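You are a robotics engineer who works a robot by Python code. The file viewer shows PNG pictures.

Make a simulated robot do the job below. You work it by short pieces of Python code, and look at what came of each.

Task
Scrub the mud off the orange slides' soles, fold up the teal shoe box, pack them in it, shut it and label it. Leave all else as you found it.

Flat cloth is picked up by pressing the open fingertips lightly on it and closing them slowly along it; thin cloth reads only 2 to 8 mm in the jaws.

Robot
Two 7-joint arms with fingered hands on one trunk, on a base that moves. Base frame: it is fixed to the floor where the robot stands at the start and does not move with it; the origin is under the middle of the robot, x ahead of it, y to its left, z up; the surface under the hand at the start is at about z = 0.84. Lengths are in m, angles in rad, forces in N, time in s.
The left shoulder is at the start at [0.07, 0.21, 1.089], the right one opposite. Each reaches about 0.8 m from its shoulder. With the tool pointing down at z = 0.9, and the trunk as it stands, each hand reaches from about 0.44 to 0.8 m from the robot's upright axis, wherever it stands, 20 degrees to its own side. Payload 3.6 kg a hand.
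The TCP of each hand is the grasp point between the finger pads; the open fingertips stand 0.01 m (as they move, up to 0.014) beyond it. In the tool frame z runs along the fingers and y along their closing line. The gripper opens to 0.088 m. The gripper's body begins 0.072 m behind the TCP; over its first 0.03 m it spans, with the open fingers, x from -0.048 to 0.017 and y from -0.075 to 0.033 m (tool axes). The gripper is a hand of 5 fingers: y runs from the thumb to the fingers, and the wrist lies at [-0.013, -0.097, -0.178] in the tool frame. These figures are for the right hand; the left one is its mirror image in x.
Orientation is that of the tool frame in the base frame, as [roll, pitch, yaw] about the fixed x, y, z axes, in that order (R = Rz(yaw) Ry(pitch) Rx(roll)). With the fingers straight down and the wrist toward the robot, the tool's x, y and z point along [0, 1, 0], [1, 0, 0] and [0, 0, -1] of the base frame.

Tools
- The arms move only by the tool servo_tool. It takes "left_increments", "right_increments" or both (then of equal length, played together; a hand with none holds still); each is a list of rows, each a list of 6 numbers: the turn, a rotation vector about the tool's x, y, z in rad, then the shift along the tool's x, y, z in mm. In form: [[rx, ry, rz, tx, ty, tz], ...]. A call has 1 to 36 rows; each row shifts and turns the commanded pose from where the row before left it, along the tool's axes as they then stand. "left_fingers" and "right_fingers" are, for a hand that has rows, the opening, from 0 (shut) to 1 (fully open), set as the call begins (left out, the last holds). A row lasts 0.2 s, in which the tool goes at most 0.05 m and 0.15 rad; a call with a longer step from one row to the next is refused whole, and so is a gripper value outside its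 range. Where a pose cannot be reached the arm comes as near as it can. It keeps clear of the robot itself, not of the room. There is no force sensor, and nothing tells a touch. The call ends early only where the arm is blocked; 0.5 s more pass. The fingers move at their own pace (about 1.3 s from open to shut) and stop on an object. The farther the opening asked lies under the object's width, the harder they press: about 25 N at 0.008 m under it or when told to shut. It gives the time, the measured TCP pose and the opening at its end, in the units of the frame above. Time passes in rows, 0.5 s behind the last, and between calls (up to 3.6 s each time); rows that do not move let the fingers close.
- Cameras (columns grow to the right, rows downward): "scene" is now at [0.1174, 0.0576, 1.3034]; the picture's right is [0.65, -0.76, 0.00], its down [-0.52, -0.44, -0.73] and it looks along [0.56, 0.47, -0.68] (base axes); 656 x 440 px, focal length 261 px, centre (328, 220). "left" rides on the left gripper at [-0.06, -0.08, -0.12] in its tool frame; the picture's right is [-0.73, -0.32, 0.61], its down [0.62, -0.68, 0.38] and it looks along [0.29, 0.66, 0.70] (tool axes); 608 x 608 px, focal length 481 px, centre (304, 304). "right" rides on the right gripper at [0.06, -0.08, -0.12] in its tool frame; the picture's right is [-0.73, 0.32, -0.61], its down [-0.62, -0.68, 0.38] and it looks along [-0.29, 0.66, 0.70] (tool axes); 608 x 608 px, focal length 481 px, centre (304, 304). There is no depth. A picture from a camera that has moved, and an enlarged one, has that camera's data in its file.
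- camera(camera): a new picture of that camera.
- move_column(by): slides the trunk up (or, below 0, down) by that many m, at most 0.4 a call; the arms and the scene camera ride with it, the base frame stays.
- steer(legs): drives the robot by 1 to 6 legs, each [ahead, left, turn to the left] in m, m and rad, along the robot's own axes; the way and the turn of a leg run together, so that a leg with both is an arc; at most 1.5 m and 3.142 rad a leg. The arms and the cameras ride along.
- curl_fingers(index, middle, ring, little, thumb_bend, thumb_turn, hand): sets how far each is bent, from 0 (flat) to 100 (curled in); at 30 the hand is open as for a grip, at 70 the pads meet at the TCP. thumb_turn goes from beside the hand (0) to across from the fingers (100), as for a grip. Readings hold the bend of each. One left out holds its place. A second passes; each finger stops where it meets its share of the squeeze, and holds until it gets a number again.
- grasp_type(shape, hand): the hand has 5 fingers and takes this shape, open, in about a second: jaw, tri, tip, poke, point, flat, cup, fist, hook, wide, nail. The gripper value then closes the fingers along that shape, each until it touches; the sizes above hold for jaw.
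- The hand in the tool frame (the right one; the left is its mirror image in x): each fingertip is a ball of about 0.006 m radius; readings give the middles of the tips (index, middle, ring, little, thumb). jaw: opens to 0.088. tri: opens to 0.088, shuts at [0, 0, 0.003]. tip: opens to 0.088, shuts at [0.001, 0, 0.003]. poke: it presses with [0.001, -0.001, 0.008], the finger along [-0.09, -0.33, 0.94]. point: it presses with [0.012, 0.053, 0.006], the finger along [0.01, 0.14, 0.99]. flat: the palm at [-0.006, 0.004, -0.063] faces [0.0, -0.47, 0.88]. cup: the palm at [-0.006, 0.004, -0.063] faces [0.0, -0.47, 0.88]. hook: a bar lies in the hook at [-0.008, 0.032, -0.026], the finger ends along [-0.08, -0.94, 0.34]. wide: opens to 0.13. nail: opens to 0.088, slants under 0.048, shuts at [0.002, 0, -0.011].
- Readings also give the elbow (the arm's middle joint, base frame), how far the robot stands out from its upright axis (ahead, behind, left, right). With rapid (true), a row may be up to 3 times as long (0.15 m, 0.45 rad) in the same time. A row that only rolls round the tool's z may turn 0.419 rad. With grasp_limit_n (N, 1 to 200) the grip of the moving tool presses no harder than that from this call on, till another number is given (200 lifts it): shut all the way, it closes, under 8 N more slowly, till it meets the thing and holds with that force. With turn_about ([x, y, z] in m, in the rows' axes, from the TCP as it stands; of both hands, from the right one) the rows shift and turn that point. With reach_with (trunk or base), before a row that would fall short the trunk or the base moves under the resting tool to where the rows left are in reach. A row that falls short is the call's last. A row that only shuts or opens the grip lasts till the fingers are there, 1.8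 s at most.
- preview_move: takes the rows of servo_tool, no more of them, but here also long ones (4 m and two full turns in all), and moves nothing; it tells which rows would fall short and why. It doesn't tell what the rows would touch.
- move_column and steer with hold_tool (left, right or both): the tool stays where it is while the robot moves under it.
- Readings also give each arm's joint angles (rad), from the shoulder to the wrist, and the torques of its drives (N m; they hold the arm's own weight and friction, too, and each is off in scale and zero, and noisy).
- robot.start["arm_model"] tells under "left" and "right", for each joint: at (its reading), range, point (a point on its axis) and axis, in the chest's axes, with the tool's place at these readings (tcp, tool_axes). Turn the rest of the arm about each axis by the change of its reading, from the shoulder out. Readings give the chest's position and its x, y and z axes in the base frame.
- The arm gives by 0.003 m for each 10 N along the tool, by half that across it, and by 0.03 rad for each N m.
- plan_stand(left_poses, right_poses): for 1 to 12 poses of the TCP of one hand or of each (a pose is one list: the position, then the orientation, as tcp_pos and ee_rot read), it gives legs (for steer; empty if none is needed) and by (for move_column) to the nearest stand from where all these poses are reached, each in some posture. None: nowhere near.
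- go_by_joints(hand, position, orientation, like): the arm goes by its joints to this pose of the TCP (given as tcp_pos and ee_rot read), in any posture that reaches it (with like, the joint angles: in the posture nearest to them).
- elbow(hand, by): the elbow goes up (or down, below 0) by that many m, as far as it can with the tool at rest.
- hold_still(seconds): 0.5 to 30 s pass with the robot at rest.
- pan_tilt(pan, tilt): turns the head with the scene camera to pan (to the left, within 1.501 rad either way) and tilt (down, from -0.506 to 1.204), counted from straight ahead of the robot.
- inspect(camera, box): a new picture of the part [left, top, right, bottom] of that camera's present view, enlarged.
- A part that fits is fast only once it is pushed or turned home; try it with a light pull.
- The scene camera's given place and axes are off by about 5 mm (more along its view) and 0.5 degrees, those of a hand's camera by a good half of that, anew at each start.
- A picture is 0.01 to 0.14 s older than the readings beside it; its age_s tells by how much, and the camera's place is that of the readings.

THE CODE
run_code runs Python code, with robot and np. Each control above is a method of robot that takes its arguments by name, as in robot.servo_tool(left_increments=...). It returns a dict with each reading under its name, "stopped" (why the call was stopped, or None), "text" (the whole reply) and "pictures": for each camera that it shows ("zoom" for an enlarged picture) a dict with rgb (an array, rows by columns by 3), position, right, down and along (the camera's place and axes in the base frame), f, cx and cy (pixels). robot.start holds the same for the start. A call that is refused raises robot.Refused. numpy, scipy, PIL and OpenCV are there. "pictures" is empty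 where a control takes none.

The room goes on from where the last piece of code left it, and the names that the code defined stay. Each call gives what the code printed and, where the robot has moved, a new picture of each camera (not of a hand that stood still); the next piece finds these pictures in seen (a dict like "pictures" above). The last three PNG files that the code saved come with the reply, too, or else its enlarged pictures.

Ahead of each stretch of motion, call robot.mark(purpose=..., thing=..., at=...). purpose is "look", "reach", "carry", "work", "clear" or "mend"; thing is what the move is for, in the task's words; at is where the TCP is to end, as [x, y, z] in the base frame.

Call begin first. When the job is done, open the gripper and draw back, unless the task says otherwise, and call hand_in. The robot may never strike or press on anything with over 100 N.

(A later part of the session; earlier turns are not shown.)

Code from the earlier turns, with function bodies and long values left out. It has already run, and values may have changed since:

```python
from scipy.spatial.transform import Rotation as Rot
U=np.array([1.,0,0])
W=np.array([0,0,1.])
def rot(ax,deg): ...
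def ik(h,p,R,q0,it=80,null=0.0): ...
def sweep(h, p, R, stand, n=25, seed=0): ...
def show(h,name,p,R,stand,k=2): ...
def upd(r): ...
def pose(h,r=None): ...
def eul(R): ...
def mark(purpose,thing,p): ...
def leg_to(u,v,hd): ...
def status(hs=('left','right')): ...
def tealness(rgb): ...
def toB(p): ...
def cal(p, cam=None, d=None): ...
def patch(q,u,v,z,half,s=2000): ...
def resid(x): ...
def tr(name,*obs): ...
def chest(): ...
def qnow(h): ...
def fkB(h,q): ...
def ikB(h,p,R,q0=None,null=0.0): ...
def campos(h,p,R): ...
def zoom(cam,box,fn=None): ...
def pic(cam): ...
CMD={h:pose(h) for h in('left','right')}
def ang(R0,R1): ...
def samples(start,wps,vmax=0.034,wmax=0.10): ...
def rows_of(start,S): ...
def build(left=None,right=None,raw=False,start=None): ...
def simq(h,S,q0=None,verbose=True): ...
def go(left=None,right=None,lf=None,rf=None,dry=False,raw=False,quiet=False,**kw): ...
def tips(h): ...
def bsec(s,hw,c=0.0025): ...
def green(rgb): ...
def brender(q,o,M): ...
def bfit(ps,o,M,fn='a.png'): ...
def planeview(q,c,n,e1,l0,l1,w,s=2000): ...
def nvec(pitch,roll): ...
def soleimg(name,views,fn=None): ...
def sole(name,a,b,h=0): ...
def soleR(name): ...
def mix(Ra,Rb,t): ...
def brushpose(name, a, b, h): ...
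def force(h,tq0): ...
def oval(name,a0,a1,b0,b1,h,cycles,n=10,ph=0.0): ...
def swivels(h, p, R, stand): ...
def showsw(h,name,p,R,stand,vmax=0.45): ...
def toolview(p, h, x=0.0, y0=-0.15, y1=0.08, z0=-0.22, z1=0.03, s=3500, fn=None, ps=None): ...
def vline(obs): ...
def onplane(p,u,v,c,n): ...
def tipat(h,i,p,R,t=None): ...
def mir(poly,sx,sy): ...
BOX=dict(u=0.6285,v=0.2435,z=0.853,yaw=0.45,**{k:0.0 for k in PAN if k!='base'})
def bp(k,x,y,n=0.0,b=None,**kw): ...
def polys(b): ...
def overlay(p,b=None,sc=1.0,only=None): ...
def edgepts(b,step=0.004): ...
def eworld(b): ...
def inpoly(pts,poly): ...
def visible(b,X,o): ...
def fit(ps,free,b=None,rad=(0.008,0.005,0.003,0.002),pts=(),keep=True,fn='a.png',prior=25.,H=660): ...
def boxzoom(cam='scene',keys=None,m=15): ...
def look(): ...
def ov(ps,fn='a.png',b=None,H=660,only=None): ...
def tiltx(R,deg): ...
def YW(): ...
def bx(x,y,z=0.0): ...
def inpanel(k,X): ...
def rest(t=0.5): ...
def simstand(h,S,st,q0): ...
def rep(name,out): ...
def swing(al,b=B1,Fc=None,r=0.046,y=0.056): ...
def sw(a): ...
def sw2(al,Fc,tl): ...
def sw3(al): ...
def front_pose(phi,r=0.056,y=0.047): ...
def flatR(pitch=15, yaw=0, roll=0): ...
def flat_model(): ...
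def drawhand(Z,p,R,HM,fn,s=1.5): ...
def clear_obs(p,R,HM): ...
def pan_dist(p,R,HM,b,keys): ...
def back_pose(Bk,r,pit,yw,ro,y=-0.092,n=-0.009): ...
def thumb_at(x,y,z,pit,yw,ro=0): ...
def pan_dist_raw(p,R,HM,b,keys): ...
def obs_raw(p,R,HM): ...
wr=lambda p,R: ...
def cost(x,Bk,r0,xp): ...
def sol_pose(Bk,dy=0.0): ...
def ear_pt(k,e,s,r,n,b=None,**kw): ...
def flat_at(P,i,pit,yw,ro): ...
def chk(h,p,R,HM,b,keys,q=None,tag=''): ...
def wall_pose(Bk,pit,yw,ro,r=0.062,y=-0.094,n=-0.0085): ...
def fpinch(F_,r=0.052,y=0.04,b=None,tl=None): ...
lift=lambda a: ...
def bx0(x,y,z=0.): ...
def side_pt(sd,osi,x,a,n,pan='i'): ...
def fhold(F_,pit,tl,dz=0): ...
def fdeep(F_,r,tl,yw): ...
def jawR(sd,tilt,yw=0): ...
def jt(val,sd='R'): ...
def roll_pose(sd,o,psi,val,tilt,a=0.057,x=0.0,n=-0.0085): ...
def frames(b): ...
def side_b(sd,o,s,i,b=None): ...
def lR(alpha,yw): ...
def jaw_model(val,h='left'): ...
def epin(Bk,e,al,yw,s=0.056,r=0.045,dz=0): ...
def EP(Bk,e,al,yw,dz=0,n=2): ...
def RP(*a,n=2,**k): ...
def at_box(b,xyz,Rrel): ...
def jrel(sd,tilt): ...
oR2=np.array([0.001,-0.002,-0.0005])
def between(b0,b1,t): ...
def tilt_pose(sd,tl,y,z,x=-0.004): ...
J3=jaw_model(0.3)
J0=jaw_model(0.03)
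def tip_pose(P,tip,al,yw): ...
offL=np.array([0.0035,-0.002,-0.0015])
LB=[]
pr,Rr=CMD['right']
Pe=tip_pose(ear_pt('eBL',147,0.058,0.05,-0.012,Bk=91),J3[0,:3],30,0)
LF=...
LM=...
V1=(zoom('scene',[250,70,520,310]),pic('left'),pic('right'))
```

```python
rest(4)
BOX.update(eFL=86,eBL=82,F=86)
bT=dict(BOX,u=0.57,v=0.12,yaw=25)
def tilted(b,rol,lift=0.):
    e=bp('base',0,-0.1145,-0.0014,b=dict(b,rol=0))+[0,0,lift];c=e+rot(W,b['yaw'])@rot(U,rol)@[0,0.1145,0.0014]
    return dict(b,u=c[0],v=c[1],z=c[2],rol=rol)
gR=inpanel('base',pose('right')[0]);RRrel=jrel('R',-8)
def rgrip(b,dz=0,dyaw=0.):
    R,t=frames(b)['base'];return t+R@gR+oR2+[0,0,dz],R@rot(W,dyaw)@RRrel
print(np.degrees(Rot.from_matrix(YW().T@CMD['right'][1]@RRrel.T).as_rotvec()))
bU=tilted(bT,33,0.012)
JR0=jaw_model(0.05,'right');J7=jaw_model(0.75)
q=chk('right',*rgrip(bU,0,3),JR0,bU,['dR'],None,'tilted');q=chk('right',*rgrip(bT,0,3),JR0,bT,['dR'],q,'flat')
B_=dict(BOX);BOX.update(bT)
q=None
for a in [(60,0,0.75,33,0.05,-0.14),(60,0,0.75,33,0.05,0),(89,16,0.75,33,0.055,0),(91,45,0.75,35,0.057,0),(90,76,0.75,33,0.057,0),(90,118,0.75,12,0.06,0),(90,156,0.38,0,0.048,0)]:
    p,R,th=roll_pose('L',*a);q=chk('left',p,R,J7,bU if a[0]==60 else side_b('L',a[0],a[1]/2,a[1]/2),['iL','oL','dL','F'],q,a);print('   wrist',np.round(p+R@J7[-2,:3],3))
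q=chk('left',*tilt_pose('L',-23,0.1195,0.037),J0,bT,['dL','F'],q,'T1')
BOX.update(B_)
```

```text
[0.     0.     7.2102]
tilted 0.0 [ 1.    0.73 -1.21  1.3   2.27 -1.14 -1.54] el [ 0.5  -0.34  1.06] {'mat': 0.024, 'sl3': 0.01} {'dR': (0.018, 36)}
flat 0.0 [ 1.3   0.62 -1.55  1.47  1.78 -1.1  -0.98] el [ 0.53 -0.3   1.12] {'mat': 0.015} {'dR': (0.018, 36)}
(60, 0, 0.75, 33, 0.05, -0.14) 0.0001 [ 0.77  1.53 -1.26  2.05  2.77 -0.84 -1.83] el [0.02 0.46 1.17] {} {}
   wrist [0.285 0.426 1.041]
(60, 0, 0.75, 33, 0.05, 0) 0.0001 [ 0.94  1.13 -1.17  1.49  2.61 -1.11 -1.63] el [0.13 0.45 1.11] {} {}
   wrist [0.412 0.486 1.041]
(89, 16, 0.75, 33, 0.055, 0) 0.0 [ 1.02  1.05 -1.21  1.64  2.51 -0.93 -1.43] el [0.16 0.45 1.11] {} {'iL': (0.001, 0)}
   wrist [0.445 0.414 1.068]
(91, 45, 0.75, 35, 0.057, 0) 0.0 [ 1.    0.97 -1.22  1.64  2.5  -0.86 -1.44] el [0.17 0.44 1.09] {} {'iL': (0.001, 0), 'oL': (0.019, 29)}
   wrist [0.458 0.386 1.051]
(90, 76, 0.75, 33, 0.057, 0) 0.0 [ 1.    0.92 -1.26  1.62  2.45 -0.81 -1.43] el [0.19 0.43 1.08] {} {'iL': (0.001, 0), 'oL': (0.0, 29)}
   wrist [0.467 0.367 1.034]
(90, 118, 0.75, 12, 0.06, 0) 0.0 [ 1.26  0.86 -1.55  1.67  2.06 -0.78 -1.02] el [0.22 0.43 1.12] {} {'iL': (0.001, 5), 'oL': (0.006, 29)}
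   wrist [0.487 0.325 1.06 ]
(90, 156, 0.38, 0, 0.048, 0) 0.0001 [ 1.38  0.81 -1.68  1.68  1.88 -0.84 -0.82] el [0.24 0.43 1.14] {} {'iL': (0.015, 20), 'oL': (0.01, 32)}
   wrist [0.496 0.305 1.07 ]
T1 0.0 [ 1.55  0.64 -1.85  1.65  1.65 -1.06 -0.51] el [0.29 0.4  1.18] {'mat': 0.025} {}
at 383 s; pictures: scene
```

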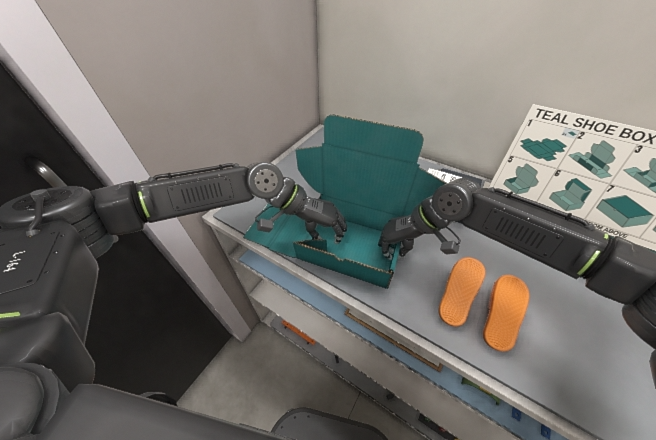

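```python
bT=dict(BOX,u=0.57,v=0.128,yaw=25);bU=tilted(bT,31,0.014)
B_=dict(BOX);BOX.update(bT);LWAIT=roll_pose('L',62,0,0.75,24,0.05,-0.158)[:2];BOX.update(B_)
pl,Rl=CMD['left']
LW=[(bx(-0.038,0.09,0.085),mix(Rl,LWAIT[1],0.15),3),(bx(-0.09,0.155,0.115),mix(Rl,LWAIT[1],0.55),4),(*LWAIT,5)]
bM=tilted(between(BOX,bT,0.55),8,0.012)
RW=[(None,None,4),(*rgrip(BOX,0.001,7.2),2),(*rgrip(bM,0,5),4),(*rgrip(bU,0,3),6)]
S=go(left=LW,right=RW,dry=True)
print([min(clear_obs(p,R,JR0).values()) for p,R in S['right']])
mark('work','teal shoe box: tip it to reach under the left flap',RW[-1][0])
go(left=LW,right=RW,lf=0.75)
V1=(zoom('scene',[230,60,520,320]),pic('left'),pic('right'))
b=fit(V1,['u','v','z','yaw','rol','pit'],b=dict(bU),rad=(0.03,0.02,0.012,0.008,0.005,0.003,0.002))
```

```text
left 16 rows, max 31.3 0.028
 sim left err 0.0000 margin 0.32 q [ 0.92  1.6  -1.34  2.17  2.54 -0.8  -1.59] elbow v 0.43..0.46 zmin 1.12
right 16 rows, max 7.2 0.087
 sim right err 0.0001 margin 0.28 q [ 1.01  0.71 -1.21  1.31  2.22 -1.13 -1.49] elbow v -0.33..-0.29 zmin 1.06
every row is in reach
[0.009, 0.009, 0.009, 0.009, 0.012, 0.016, 0.02, 0.024, 0.027, 0.029, 0.029, 0.028, 0.028, 0.027, 0.024, 0.021]
left t 387.7 at [0.3299 0.2588 0.9513] dev mm [-2.8  0.4 -1.2] deg [ 0.  -0.4  0.1] open 0.0678 q [0.887, 1.628, -1.314, 2.196, 2.555, -0.787, -1.607] el [0.   0.45 1.19] tq [3.38, 6.79, 4.8, 2.18, 0.33, 0.09, 0.06]
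right t 387.7 at [0.6214 0.0171 0.8898] dev mm [-0.3  3.2 -0.5] deg [0.3 0.1 0.3] open 0.0058 q [1.011, 0.71, -1.201, 1.321, 2.224, -1.134, -1.491] el [ 0.51 -0.33  1.06] tq [13.08, 1.54, 4.96, 2.28, 0.84, 0.12, 0.03]
fit {'u': (np.float64(0.5926), 0.1), 'v': (np.float64(0.1278), 0.1), 'z': (np.float64(0.8839), 0.1), 'yaw': (np.float64(16.2), 0.0), 'rol': (np.float64(13.2), 0.0), 'pit': (np.float64(3.1), 0.1)}
at 388 s; pictures: scene, right, left, a.png, b.png
```

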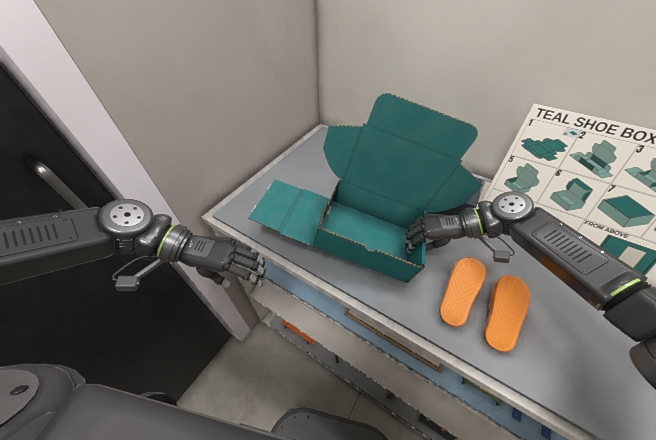

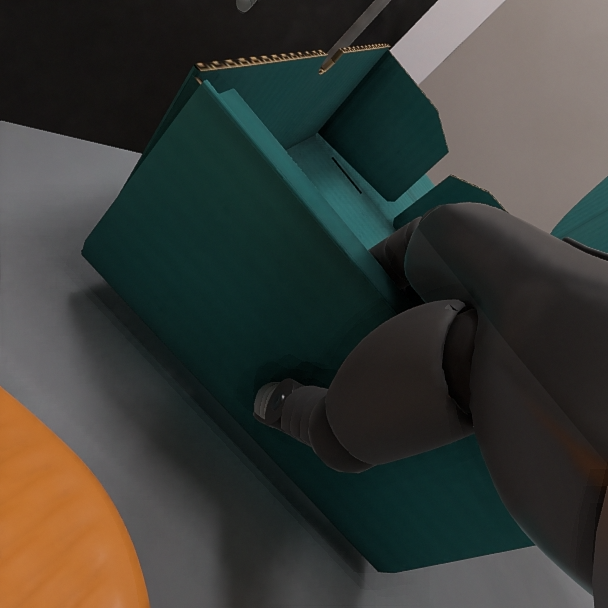

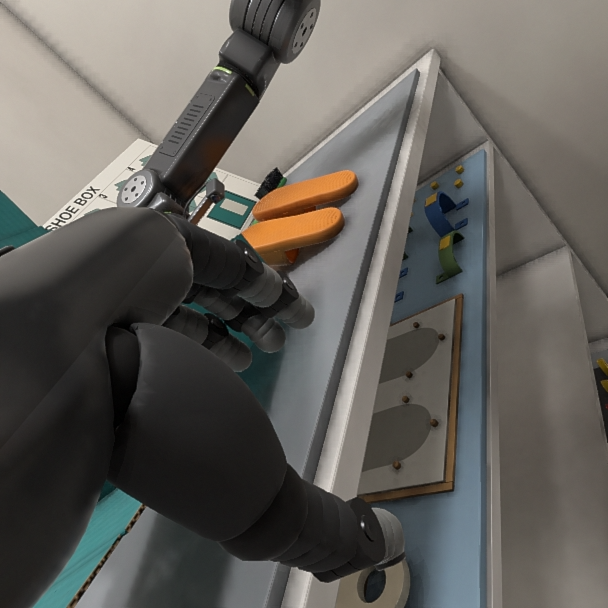

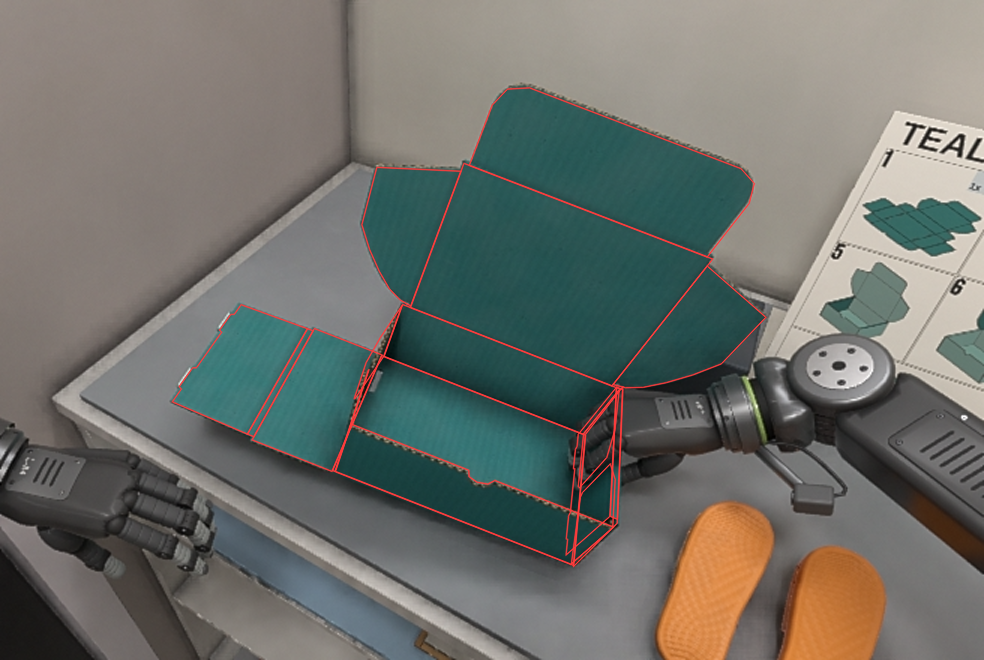

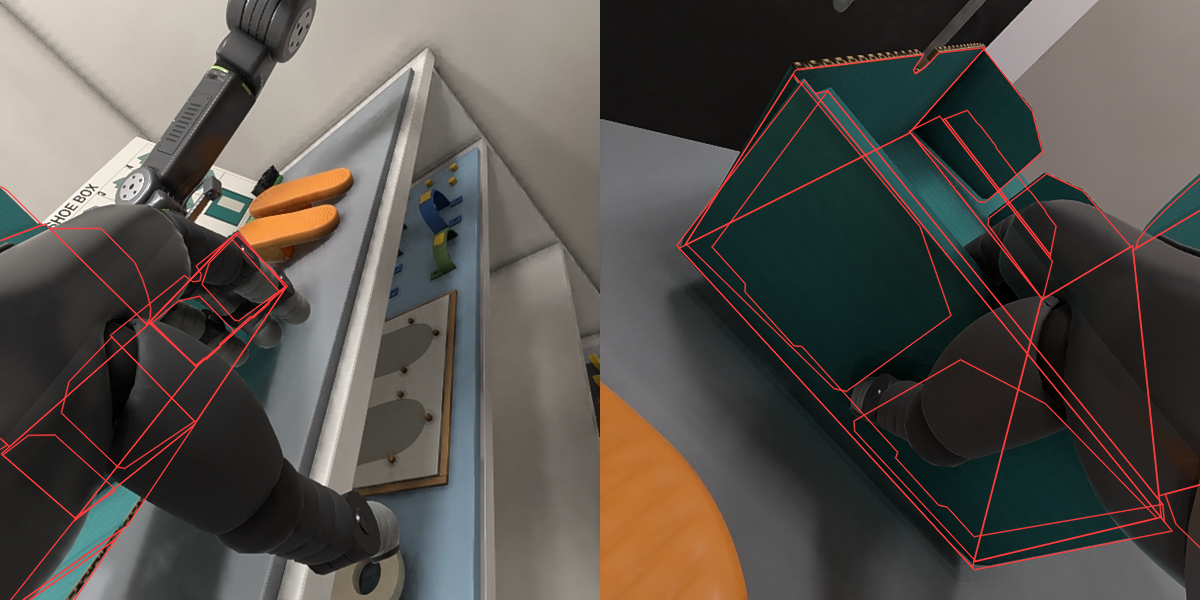

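```python
g2=inpanel('base',pose('right')[0]);Rb,tb=frames(BOX)['base'];print(g2,np.degrees(Rot.from_matrix(Rb.T@pose('right')[1]@jrel('R',0).T).as_rotvec()))
pr,Rr=CMD['right']
RW=[(pr+[0,0.003,0.06],rot(W,6)@Rr@rot(np.array([1.,0,0]),-4),6)]
print(np.degrees(Rot.from_matrix(YW().T@RW[0][1]@jrel('R',0).T).as_rotvec()))
go(right=RW,dry=True)
go(right=RW)
V1=(zoom('scene',[230,40,520,300]),pic('left'),pic('right'))
b=fit(V1,['u','v','z','yaw','rol','pit'],b=dict(BOX,z=BOX['z']+0.066,yaw=22,rol=16,u=0.58),rad=(0.03,0.02,0.012,0.008,0.005,0.003,0.002))
```

```text
[-0.0034 -0.1109  0.0275] [ 9.9321 -0.8165 12.5514]
[26.9898  2.5759 17.3797]
right 6 rows, max 13.2 0.028
 sim right err 0.0002 margin 0.12 q [ 1.09  0.7  -1.16  1.3   2.3  -1.29 -1.48] elbow v -0.33..-0.32 zmin 1.06
every row is in reach
right t 389.4 at [0.6236 0.0203 0.951 ] dev mm [1.8 3.4 0.7] deg [ 0.2 -0.   0.5] open 0.0068 q [1.103, 0.686, -1.169, 1.279, 2.313, -1.3, -1.492] el [ 0.51 -0.32  1.08] tq [13.89, 0.9, 5.08, 2.12, 0.88, 0.16, 0.02]
fit {'u': (np.float64(0.5798), 0.1), 'v': (np.float64(0.1257), 0.1), 'z': (np.float64(0.9519), 0.1), 'yaw': (np.float64(23.8), 0.0), 'rol': (np.float64(16.8), 0.0), 'pit': (np.float64(3.9), 0.0)}
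at 389 s; pictures: scene, right, a.png, b.png
```

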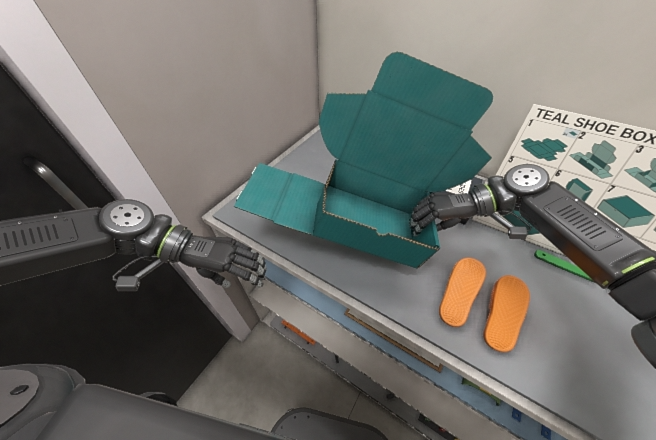

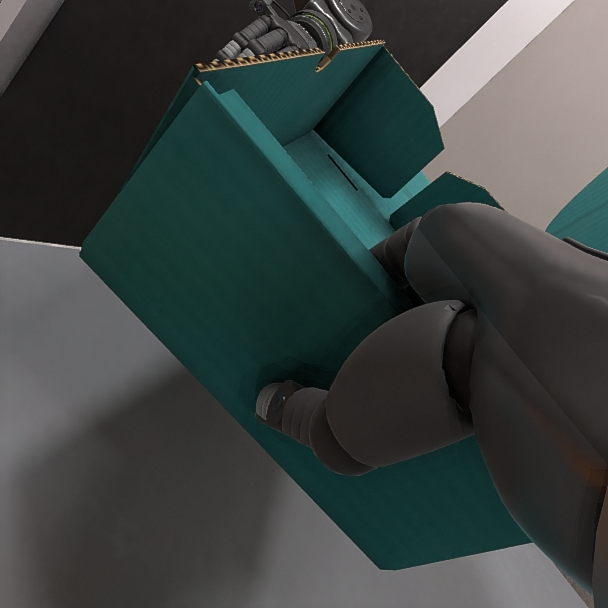

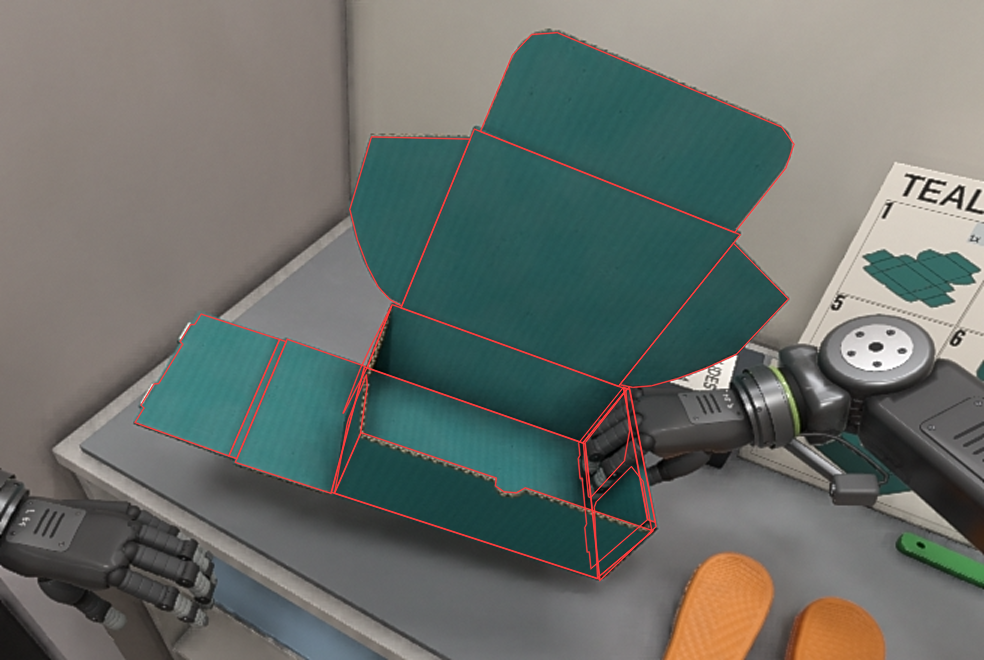

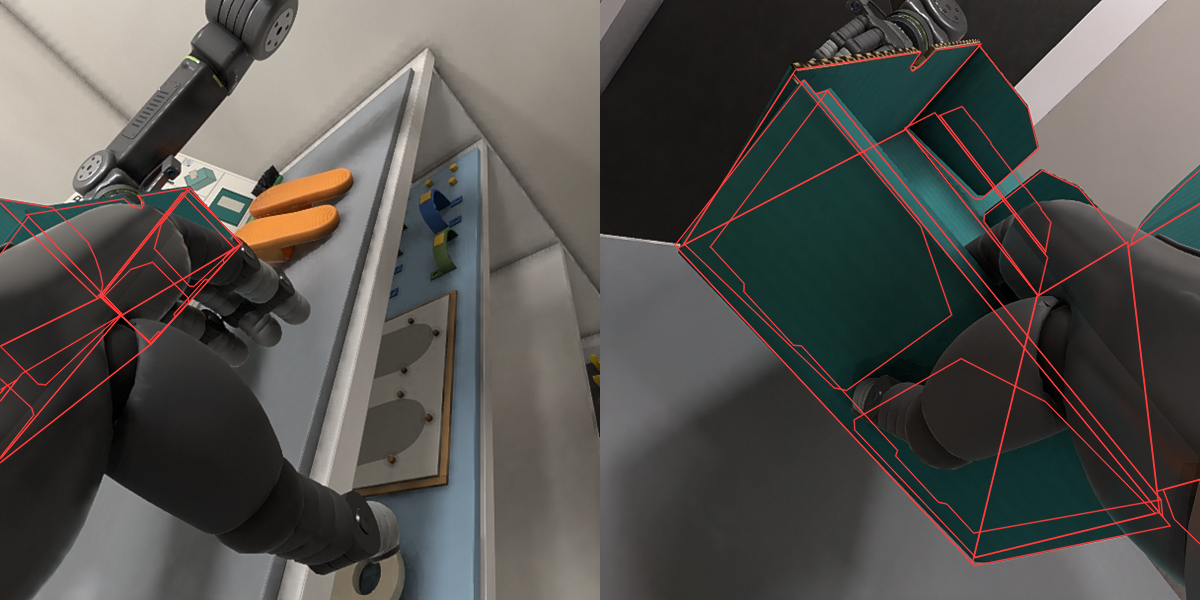

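```python
bH=dict(BOX);bF=dict(BOX,u=0.579,v=0.128,z=0.853,yaw=24,rol=0,pit=0)
BOX.update(bF)
RL_=jawR('L',28);fL,tL=jt(0.75,'L')
Pin=(bx(-0.008,0.203,0.075)-RL_@fL,RL_)
Pmid=(bx(-0.11,0.203,0.08)-RL_@fL,RL_)
BOX.update(bH)
S=go(left=[(*Pmid,3),(*Pin,4)],dry=True)['left']
for p,R in S: print({k:v for k,v in clear_obs(p,R,J7).items() if v<0.06},{k:v for k,v in pan_dist(p,R,J7,bH,['iL','oL','F','base']).items() if v[0]<0.05})
for o in(45,50,55,60): print(o,pan_dist(*Pin,J7,side_b('L',o,0,0,bF),['iL']))
gR=np.array([-0.0034,-0.1095,0.027])
def rgrip2(rol,rel,dz,dyaw=9):
    b=tilted(bF,rol);R,t=frames(b)['base'];return t+R@gR+oR2+[0,0,dz],R@rot(W,dyaw)@jrel('R',rel)
RW=[(*rgrip2(20,-2,0.0),6),(*rgrip2(10,-7,-0.005),3),(*rgrip2(0,-8,-0.008),3)]
S=go(right=RW,dry=True)['right'];print([min(clear_obs(p,R,JR0).values()) for p,R in S])
```

```text
left 7 rows, max 31.7 0.033
 sim left err 0.0000 margin 0.22 q [ 1.01  1.11 -1.29  1.39  2.58 -1.15 -1.68] elbow v 0.45..0.46 zmin 1.11
every row is in reach
{} {'iL': (0.048, 17), 'oL': (0.046, 17)}
{} {'iL': (0.043, 17), 'oL': (0.044, 17)}
{} {'iL': (0.045, 17), 'oL': (0.049, 17)}
{} {'iL': (0.046, 17)}
{'mat': 0.049, 'lwall': 0.053} {'iL': (0.045, 17)}
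{'mat': 0.036, 'lwall': 0.042} {'iL': (0.044, 17), 'oL': (0.048, 17)}
{'mat': 0.034, 'lwall': 0.037} {'iL': (0.044, 17), 'oL': (0.048, 17)}
45 {'iL': (-0.008, 6)}
50 {'iL': (-0.005, 17)}
55 {'iL': (0.008, 17)}
60 {'iL': (0.021, 17)}
right 12 rows, max 15.7 0.1
 sim right err 0.0001 margin 0.14 q [ 1.27  0.58 -1.5   1.4   1.79 -1.17 -1.09] elbow v -0.32..-0.28 zmin 1.07
every row is in reach
[0.051, 0.043, 0.034, 0.027, 0.022, 0.016, 0.015, 0.014, 0.014, 0.012, 0.01, 0.009]
at 389 s; pictures: scene
```

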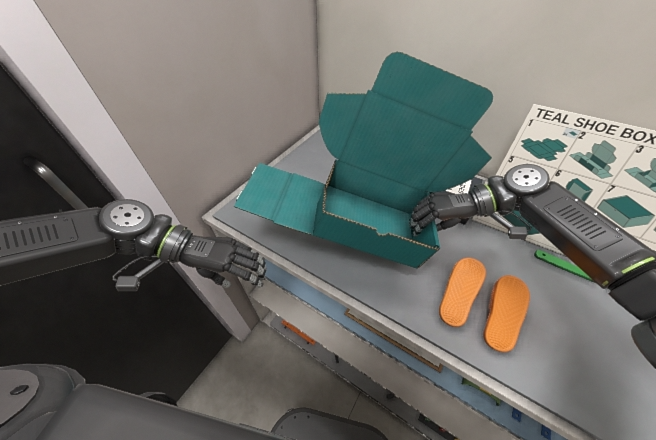

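```python
mark('work','teal shoe box: left side wall',Pin[0])
go(left=[(*Pmid,3),(*Pin,4)],right=[(None,None,5)]+RW)
V1=(zoom('scene',[250,70,520,310]),pic('left'),pic('right'))
b=fit(V1,['u','v','yaw','rol','z','oL','pL','F','Bk'],b=dict(bF,oL=50,pL=3),rad=(0.02,0.012,0.008,0.005,0.003,0.002))
```

```text
left t 394.3 at [0.4691 0.3437 0.9148] dev mm [-3.8  2.2  2.1] deg [ 0.1 -0.3  0. ] open 0.0669 q [1.058, 1.129, -1.37, 1.408, 2.616, -1.131, -1.714] el [0.14 0.46 1.12] tq [8.1, 4.22, 6.14, 1.41, 0.67, -0.18, -0.04]
right t 394.3 at [0.6231 0.0292 0.8781] dev mm [1.6 4.7 6.6] deg [ 1.  -0.1  0.3] open 0.007 q [1.26, 0.579, -1.47, 1.4, 1.782, -1.18, -1.101] el [ 0.53 -0.28  1.11] tq [7.66, -1.84, 0.49, 0.87, -0.5, 0.4, -0.17]
fit {'u': (np.float64(0.582), 0.1), 'v': (np.float64(0.1319), 0.1), 'yaw': (np.float64(23.0), 0.0), 'rol': (np.float64(6.7), 0.0), 'z': (np.float64(0.8654), 0.1), 'oL': (np.float64(21.5), 0.2), 'pL': (np.float64(29.0), 0.5), 'F': (np.float64(84.0), 0.1), 'Bk': (np.float64(91.2), 0.0)}
at 394 s; pictures: scene, right, left, a.png, b.png
```

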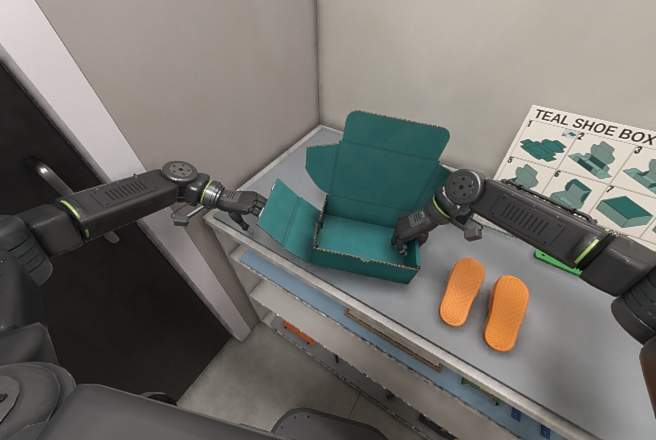

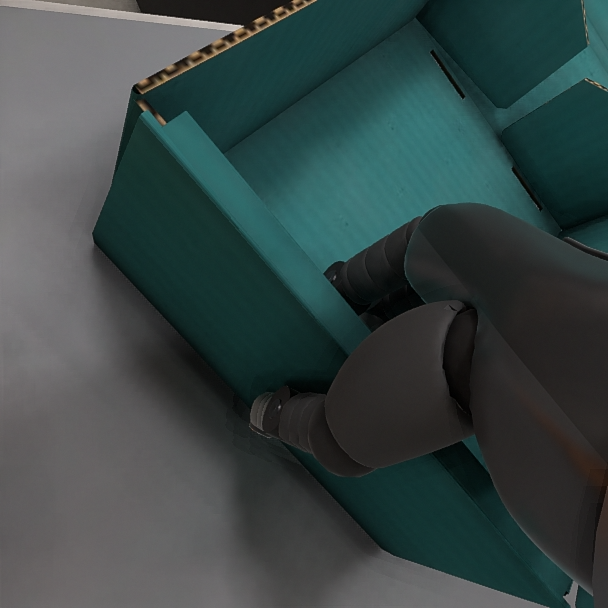

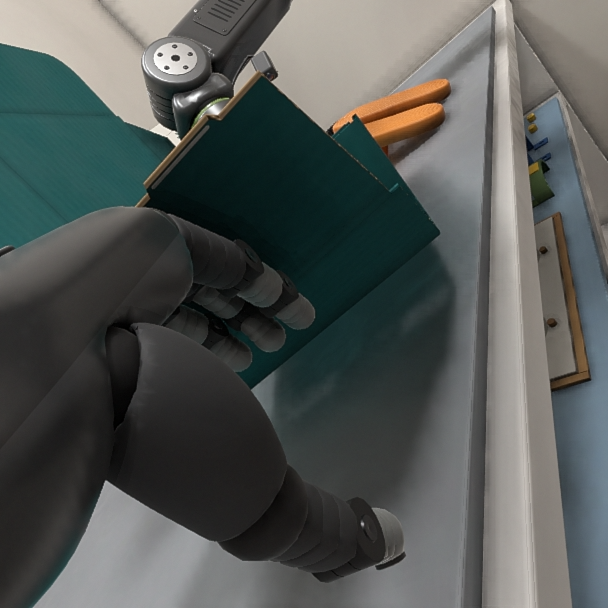

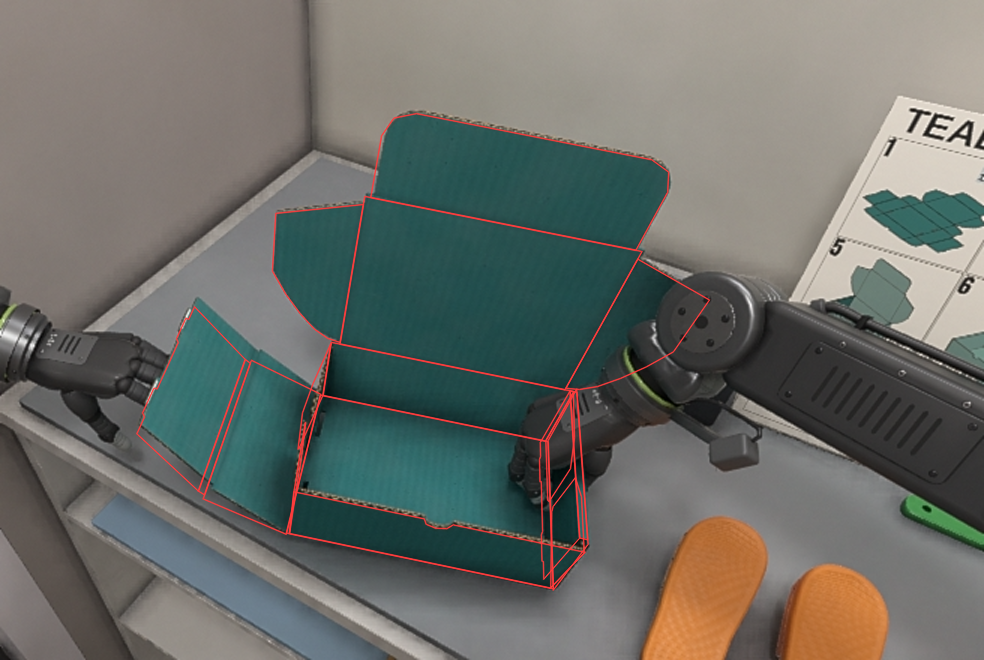

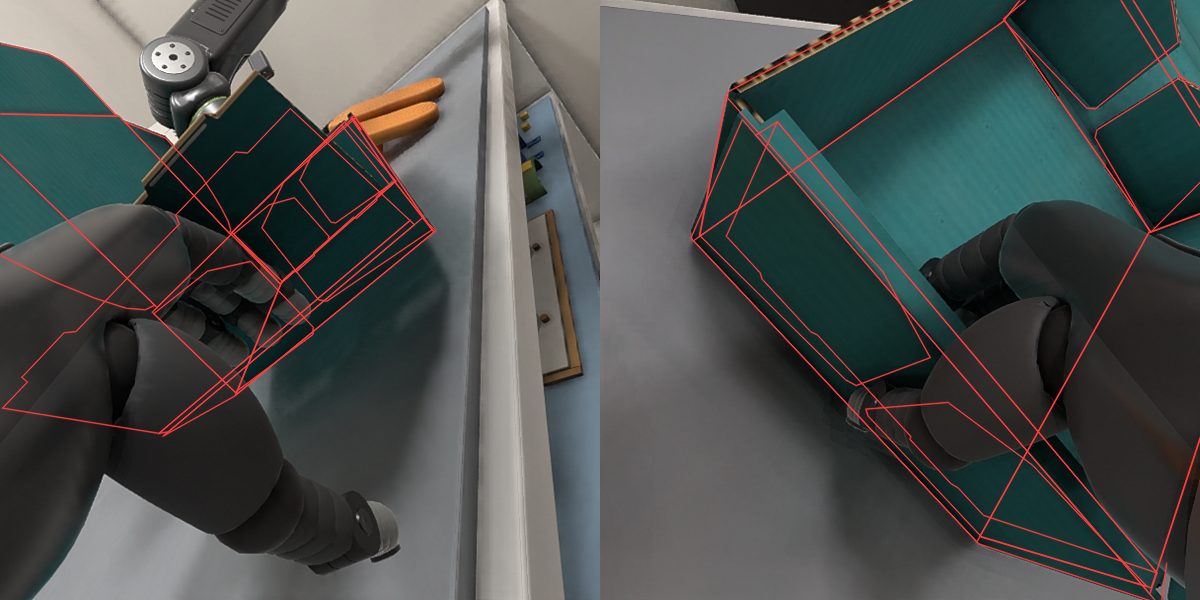

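```python
e_=bp('base',0,-0.1145,-0.0014);c_=e_+YW()@[0,0.1145,0];bF=dict(BOX,u=c_[0],v=c_[1],z=0.853,rol=0,pit=0,oL=48,pL=4);print(c_)
RW=[(*rgrip2(0,-15,-0.012,4),4)];RW[0]=(RW[0][0]+YW()@[0,-0.0015,0],RW[0][1],4)
print(RW[0][0]-CMD['right'][0])
go(right=RW)
V1=(zoom('scene',[250,70,520,310]),pic('left'),pic('right'))
b=fit(V1,['u','v','yaw','rol','z','oL','pL'],b=dict(bF),rad=(0.012,0.008,0.005,0.003,0.002))
```

```text
[0.5817 0.1327 0.8506]
[ 0.0015  0.0027 -0.004 ]
right t 395.6 at [0.6234 0.0321 0.8772] dev mm [0.4 4.8 9.7] deg [ 1.1 -0.3  0.6] open 0.0073 q [1.304, 0.55, -1.529, 1.44, 1.656, -1.169, -0.892] el [ 0.54 -0.27  1.12] tq [4.96, -0.45, -1.33, -0.78, -1.25, 0.42, -0.17]
fit {'u': (np.float64(0.5825), 0.1), 'v': (np.float64(0.1321), 0.1), 'yaw': (np.float64(23.0), 0.0), 'rol': (np.float64(-0.1), 0.0), 'z': (np.float64(0.8514), 0.1), 'oL': (np.float64(48.2), 0.2), 'pL': (np.float64(11.6), 0.5)}
at 396 s; pictures: scene, right, a.png, b.png
```

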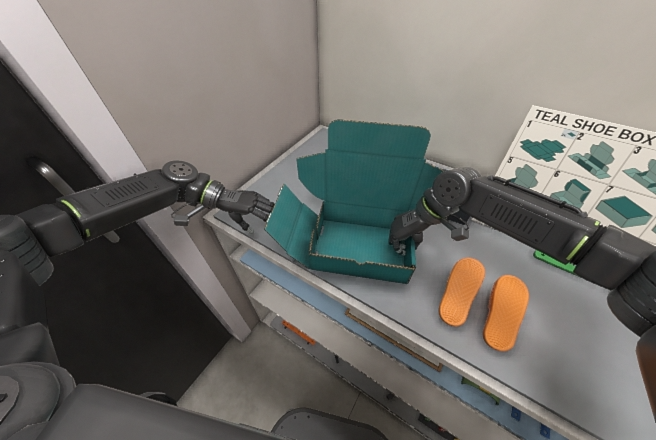

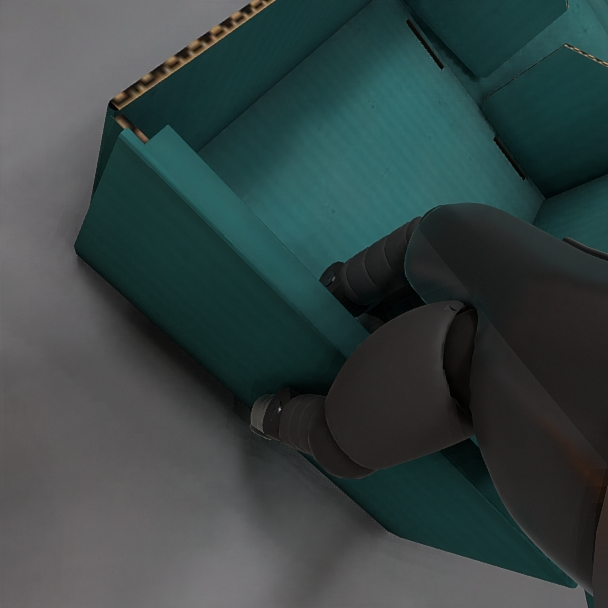

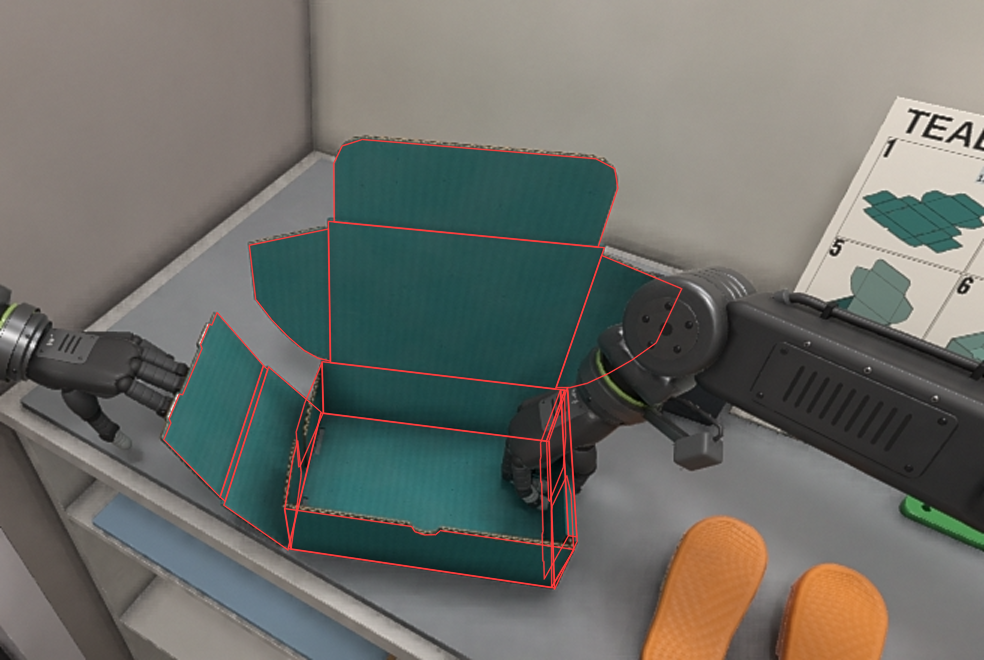

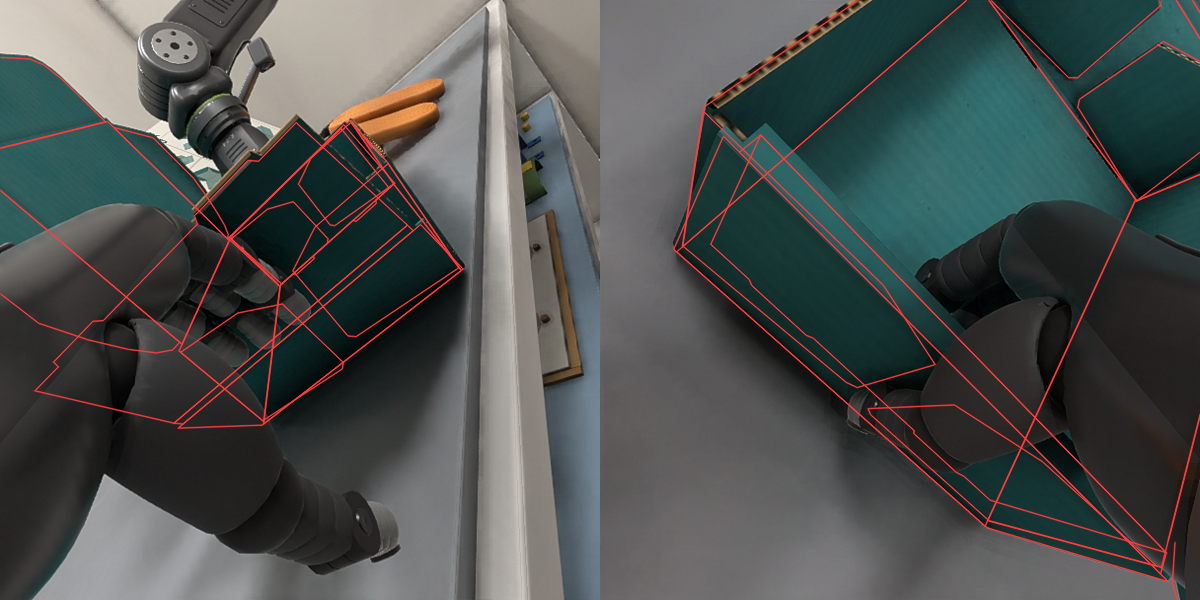

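```python
BOX.update(rol=0,z=0.8525)
def LP(*a,n=2,**k):
    p,R,_=roll_pose('L',*a,**k);return (p+offL,R,n)
Wl=[LP(62,10,0.75,29,a=0.04,x=-0.006,n=3),LP(77,12,0.75,30,a=0.05,x=-0.004,n=2),LP(89,18,0.75,32,a=0.054,x=-0.004,n=2),LP(90,47,0.75,35,a=0.055,x=-0.004,n=3)]
mark('work','teal shoe box: left side wall',Wl[-1][0])
go(left=Wl)
V1=(zoom('scene',[250,70,520,310]),pic('left'),pic('right'))
b=fit(V1,['u','v','yaw','rol','oL','pL','F','Bk'],b=dict(BOX,oL=89,pL=46,eFL=89,eBL=89),rad=(0.012,0.008,0.005,0.003,0.002))
print(np.round([inpanel('iL',t)-[0,0.1947,0] for t in tips('left')],4),np.round(inpanel('oL',tips('left')[4])-[0,0.113,0],4))
```

```text
left t 398.2 at [0.5326 0.2296 0.9592] dev mm [-5.1  1.4  2.8] deg [ 0.2 -0.6  0.1] open 0.066 q [1.037, 0.939, -1.236, 1.548, 2.529, -0.934, -1.489] el [0.19 0.44 1.09] tq [7.7, 2.64, 5.45, 2.48, 0.31, 0.11, 0.05]
fit {'u': (np.float64(0.5822), 0.1), 'v': (np.float64(0.1318), 0.1), 'yaw': (np.float64(23.0), 0.0), 'rol': (np.float64(-0.1), 0.0), 'oL': (np.float64(88.8), 0.1), 'pL': (np.float64(46.8), 0.2), 'F': (np.float64(86.0), 0.1), 'Bk': (np.float64(91.5), 0.0)}
[[-0.0128  0.0598 -0.0068]
 [ 0.0025  0.0575 -0.0071]
 [ 0.0163  0.0587 -0.0103]
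 [ 0.028   0.0623 -0.0229]
 [-0.0077 -0.0196 -0.0198]] [-0.0077  0.0822 -0.0254]
at 398 s; pictures: scene, left, a.png, b.png
```

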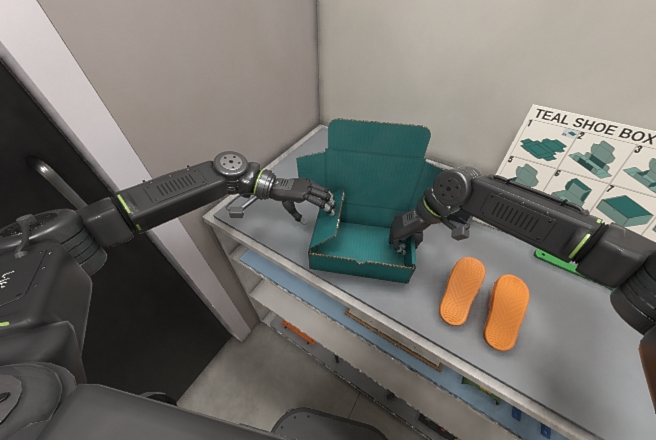

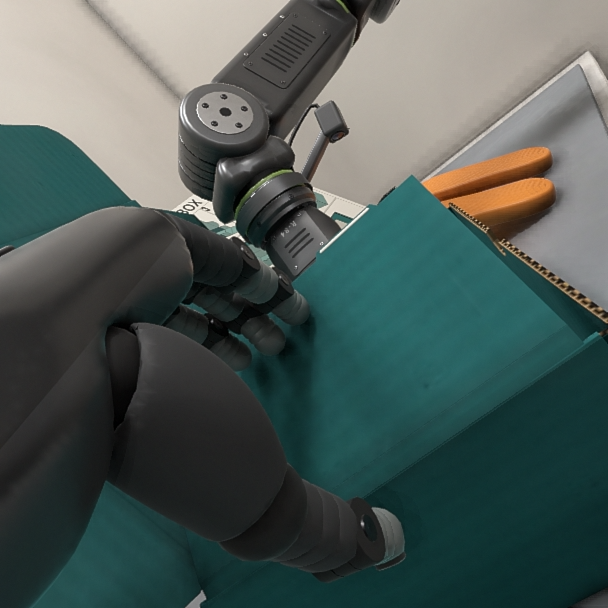

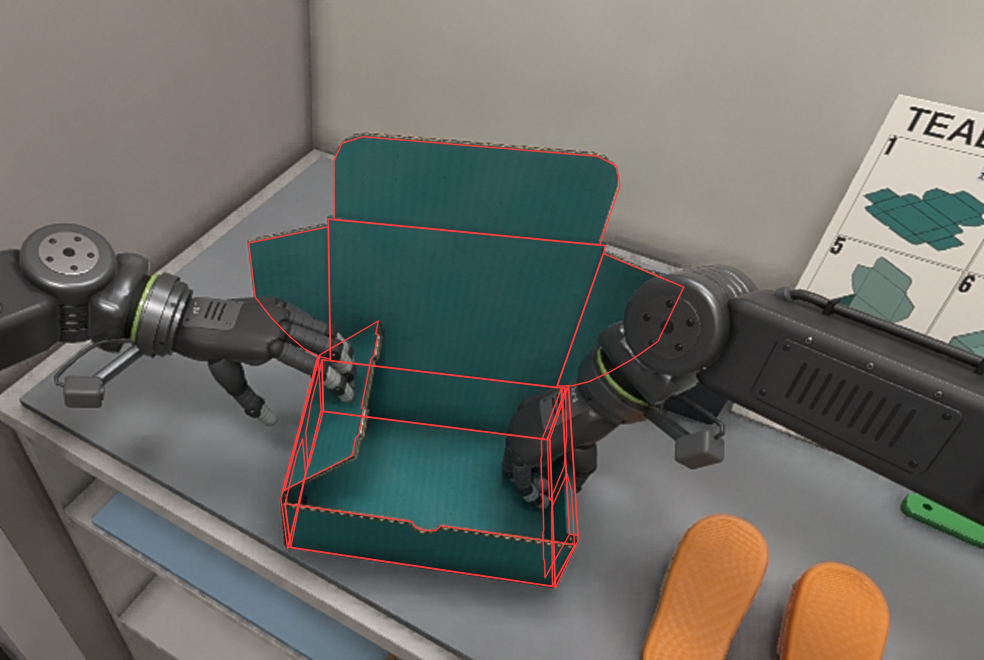

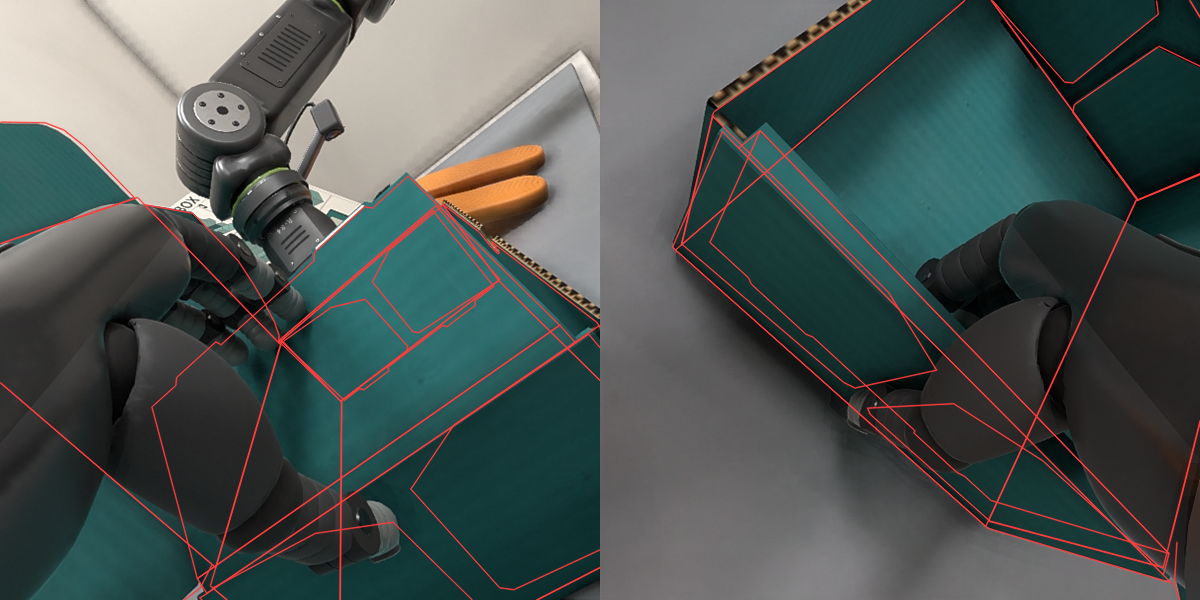

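```python
Wl=[LP(90,74,0.75,34,0.057,x=-0.002,n=2),LP(90,95,0.75,25,0.058,x=-0.002,n=2),LP(90,118,0.75,12,0.06,x=-0.002,n=3)]
go(left=Wl,quiet=True)
go(left=[LP(90,138,0.57,3,0.055,x=-0.002,n=2)],lf=0.57,quiet=True)
go(left=[LP(90,156,0.38,-2,0.048,x=-0.002,n=2)],lf=0.38)
V1=(zoom('scene',[250,70,520,310]),pic('left'),pic('right'))
b=fit(V1,['u','v','yaw','oL','pL','F','Bk'],b=dict(BOX,pL=145),rad=(0.012,0.008,0.005,0.003,0.002))
print(np.round([inpanel('iL',t)-[0,0.1947,0] for t in tips('left')],4),np.round(inpanel('oL',tips('left')[4])-[0,0.113,0],4))
```

```text
left t 402.6 at [0.5389 0.223  0.8922] dev mm [-3.3  1.   1. ] deg [-0.2 -0.6 -0. ] open 0.0396 q [1.382, 0.777, -1.649, 1.6, 1.895, -0.911, -0.881] el [0.25 0.42 1.13] tq [9.55, 1.75, 5.21, -0.24, -0.05, 0.05, 0.06]
fit {'u': (np.float64(0.5821), 0.1), 'v': (np.float64(0.1319), 0.1), 'yaw': (np.float64(22.8), 0.0), 'oL': (np.float64(88.5), 0.1), 'pL': (np.float64(143.5), 0.1), 'F': (np.float64(85.5), 0.1), 'Bk': (np.float64(91.6), 0.0)}
[[-0.0091  0.0556 -0.0037]
 [ 0.0048  0.0556 -0.004 ]
 [ 0.0177  0.0546 -0.0064]
 [ 0.0314  0.0433 -0.0106]
 [-0.0043  0.0232  0.0328]] [-0.0043  0.0393 -0.0066]
at 403 s; pictures: scene, left, a.png, b.png
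```

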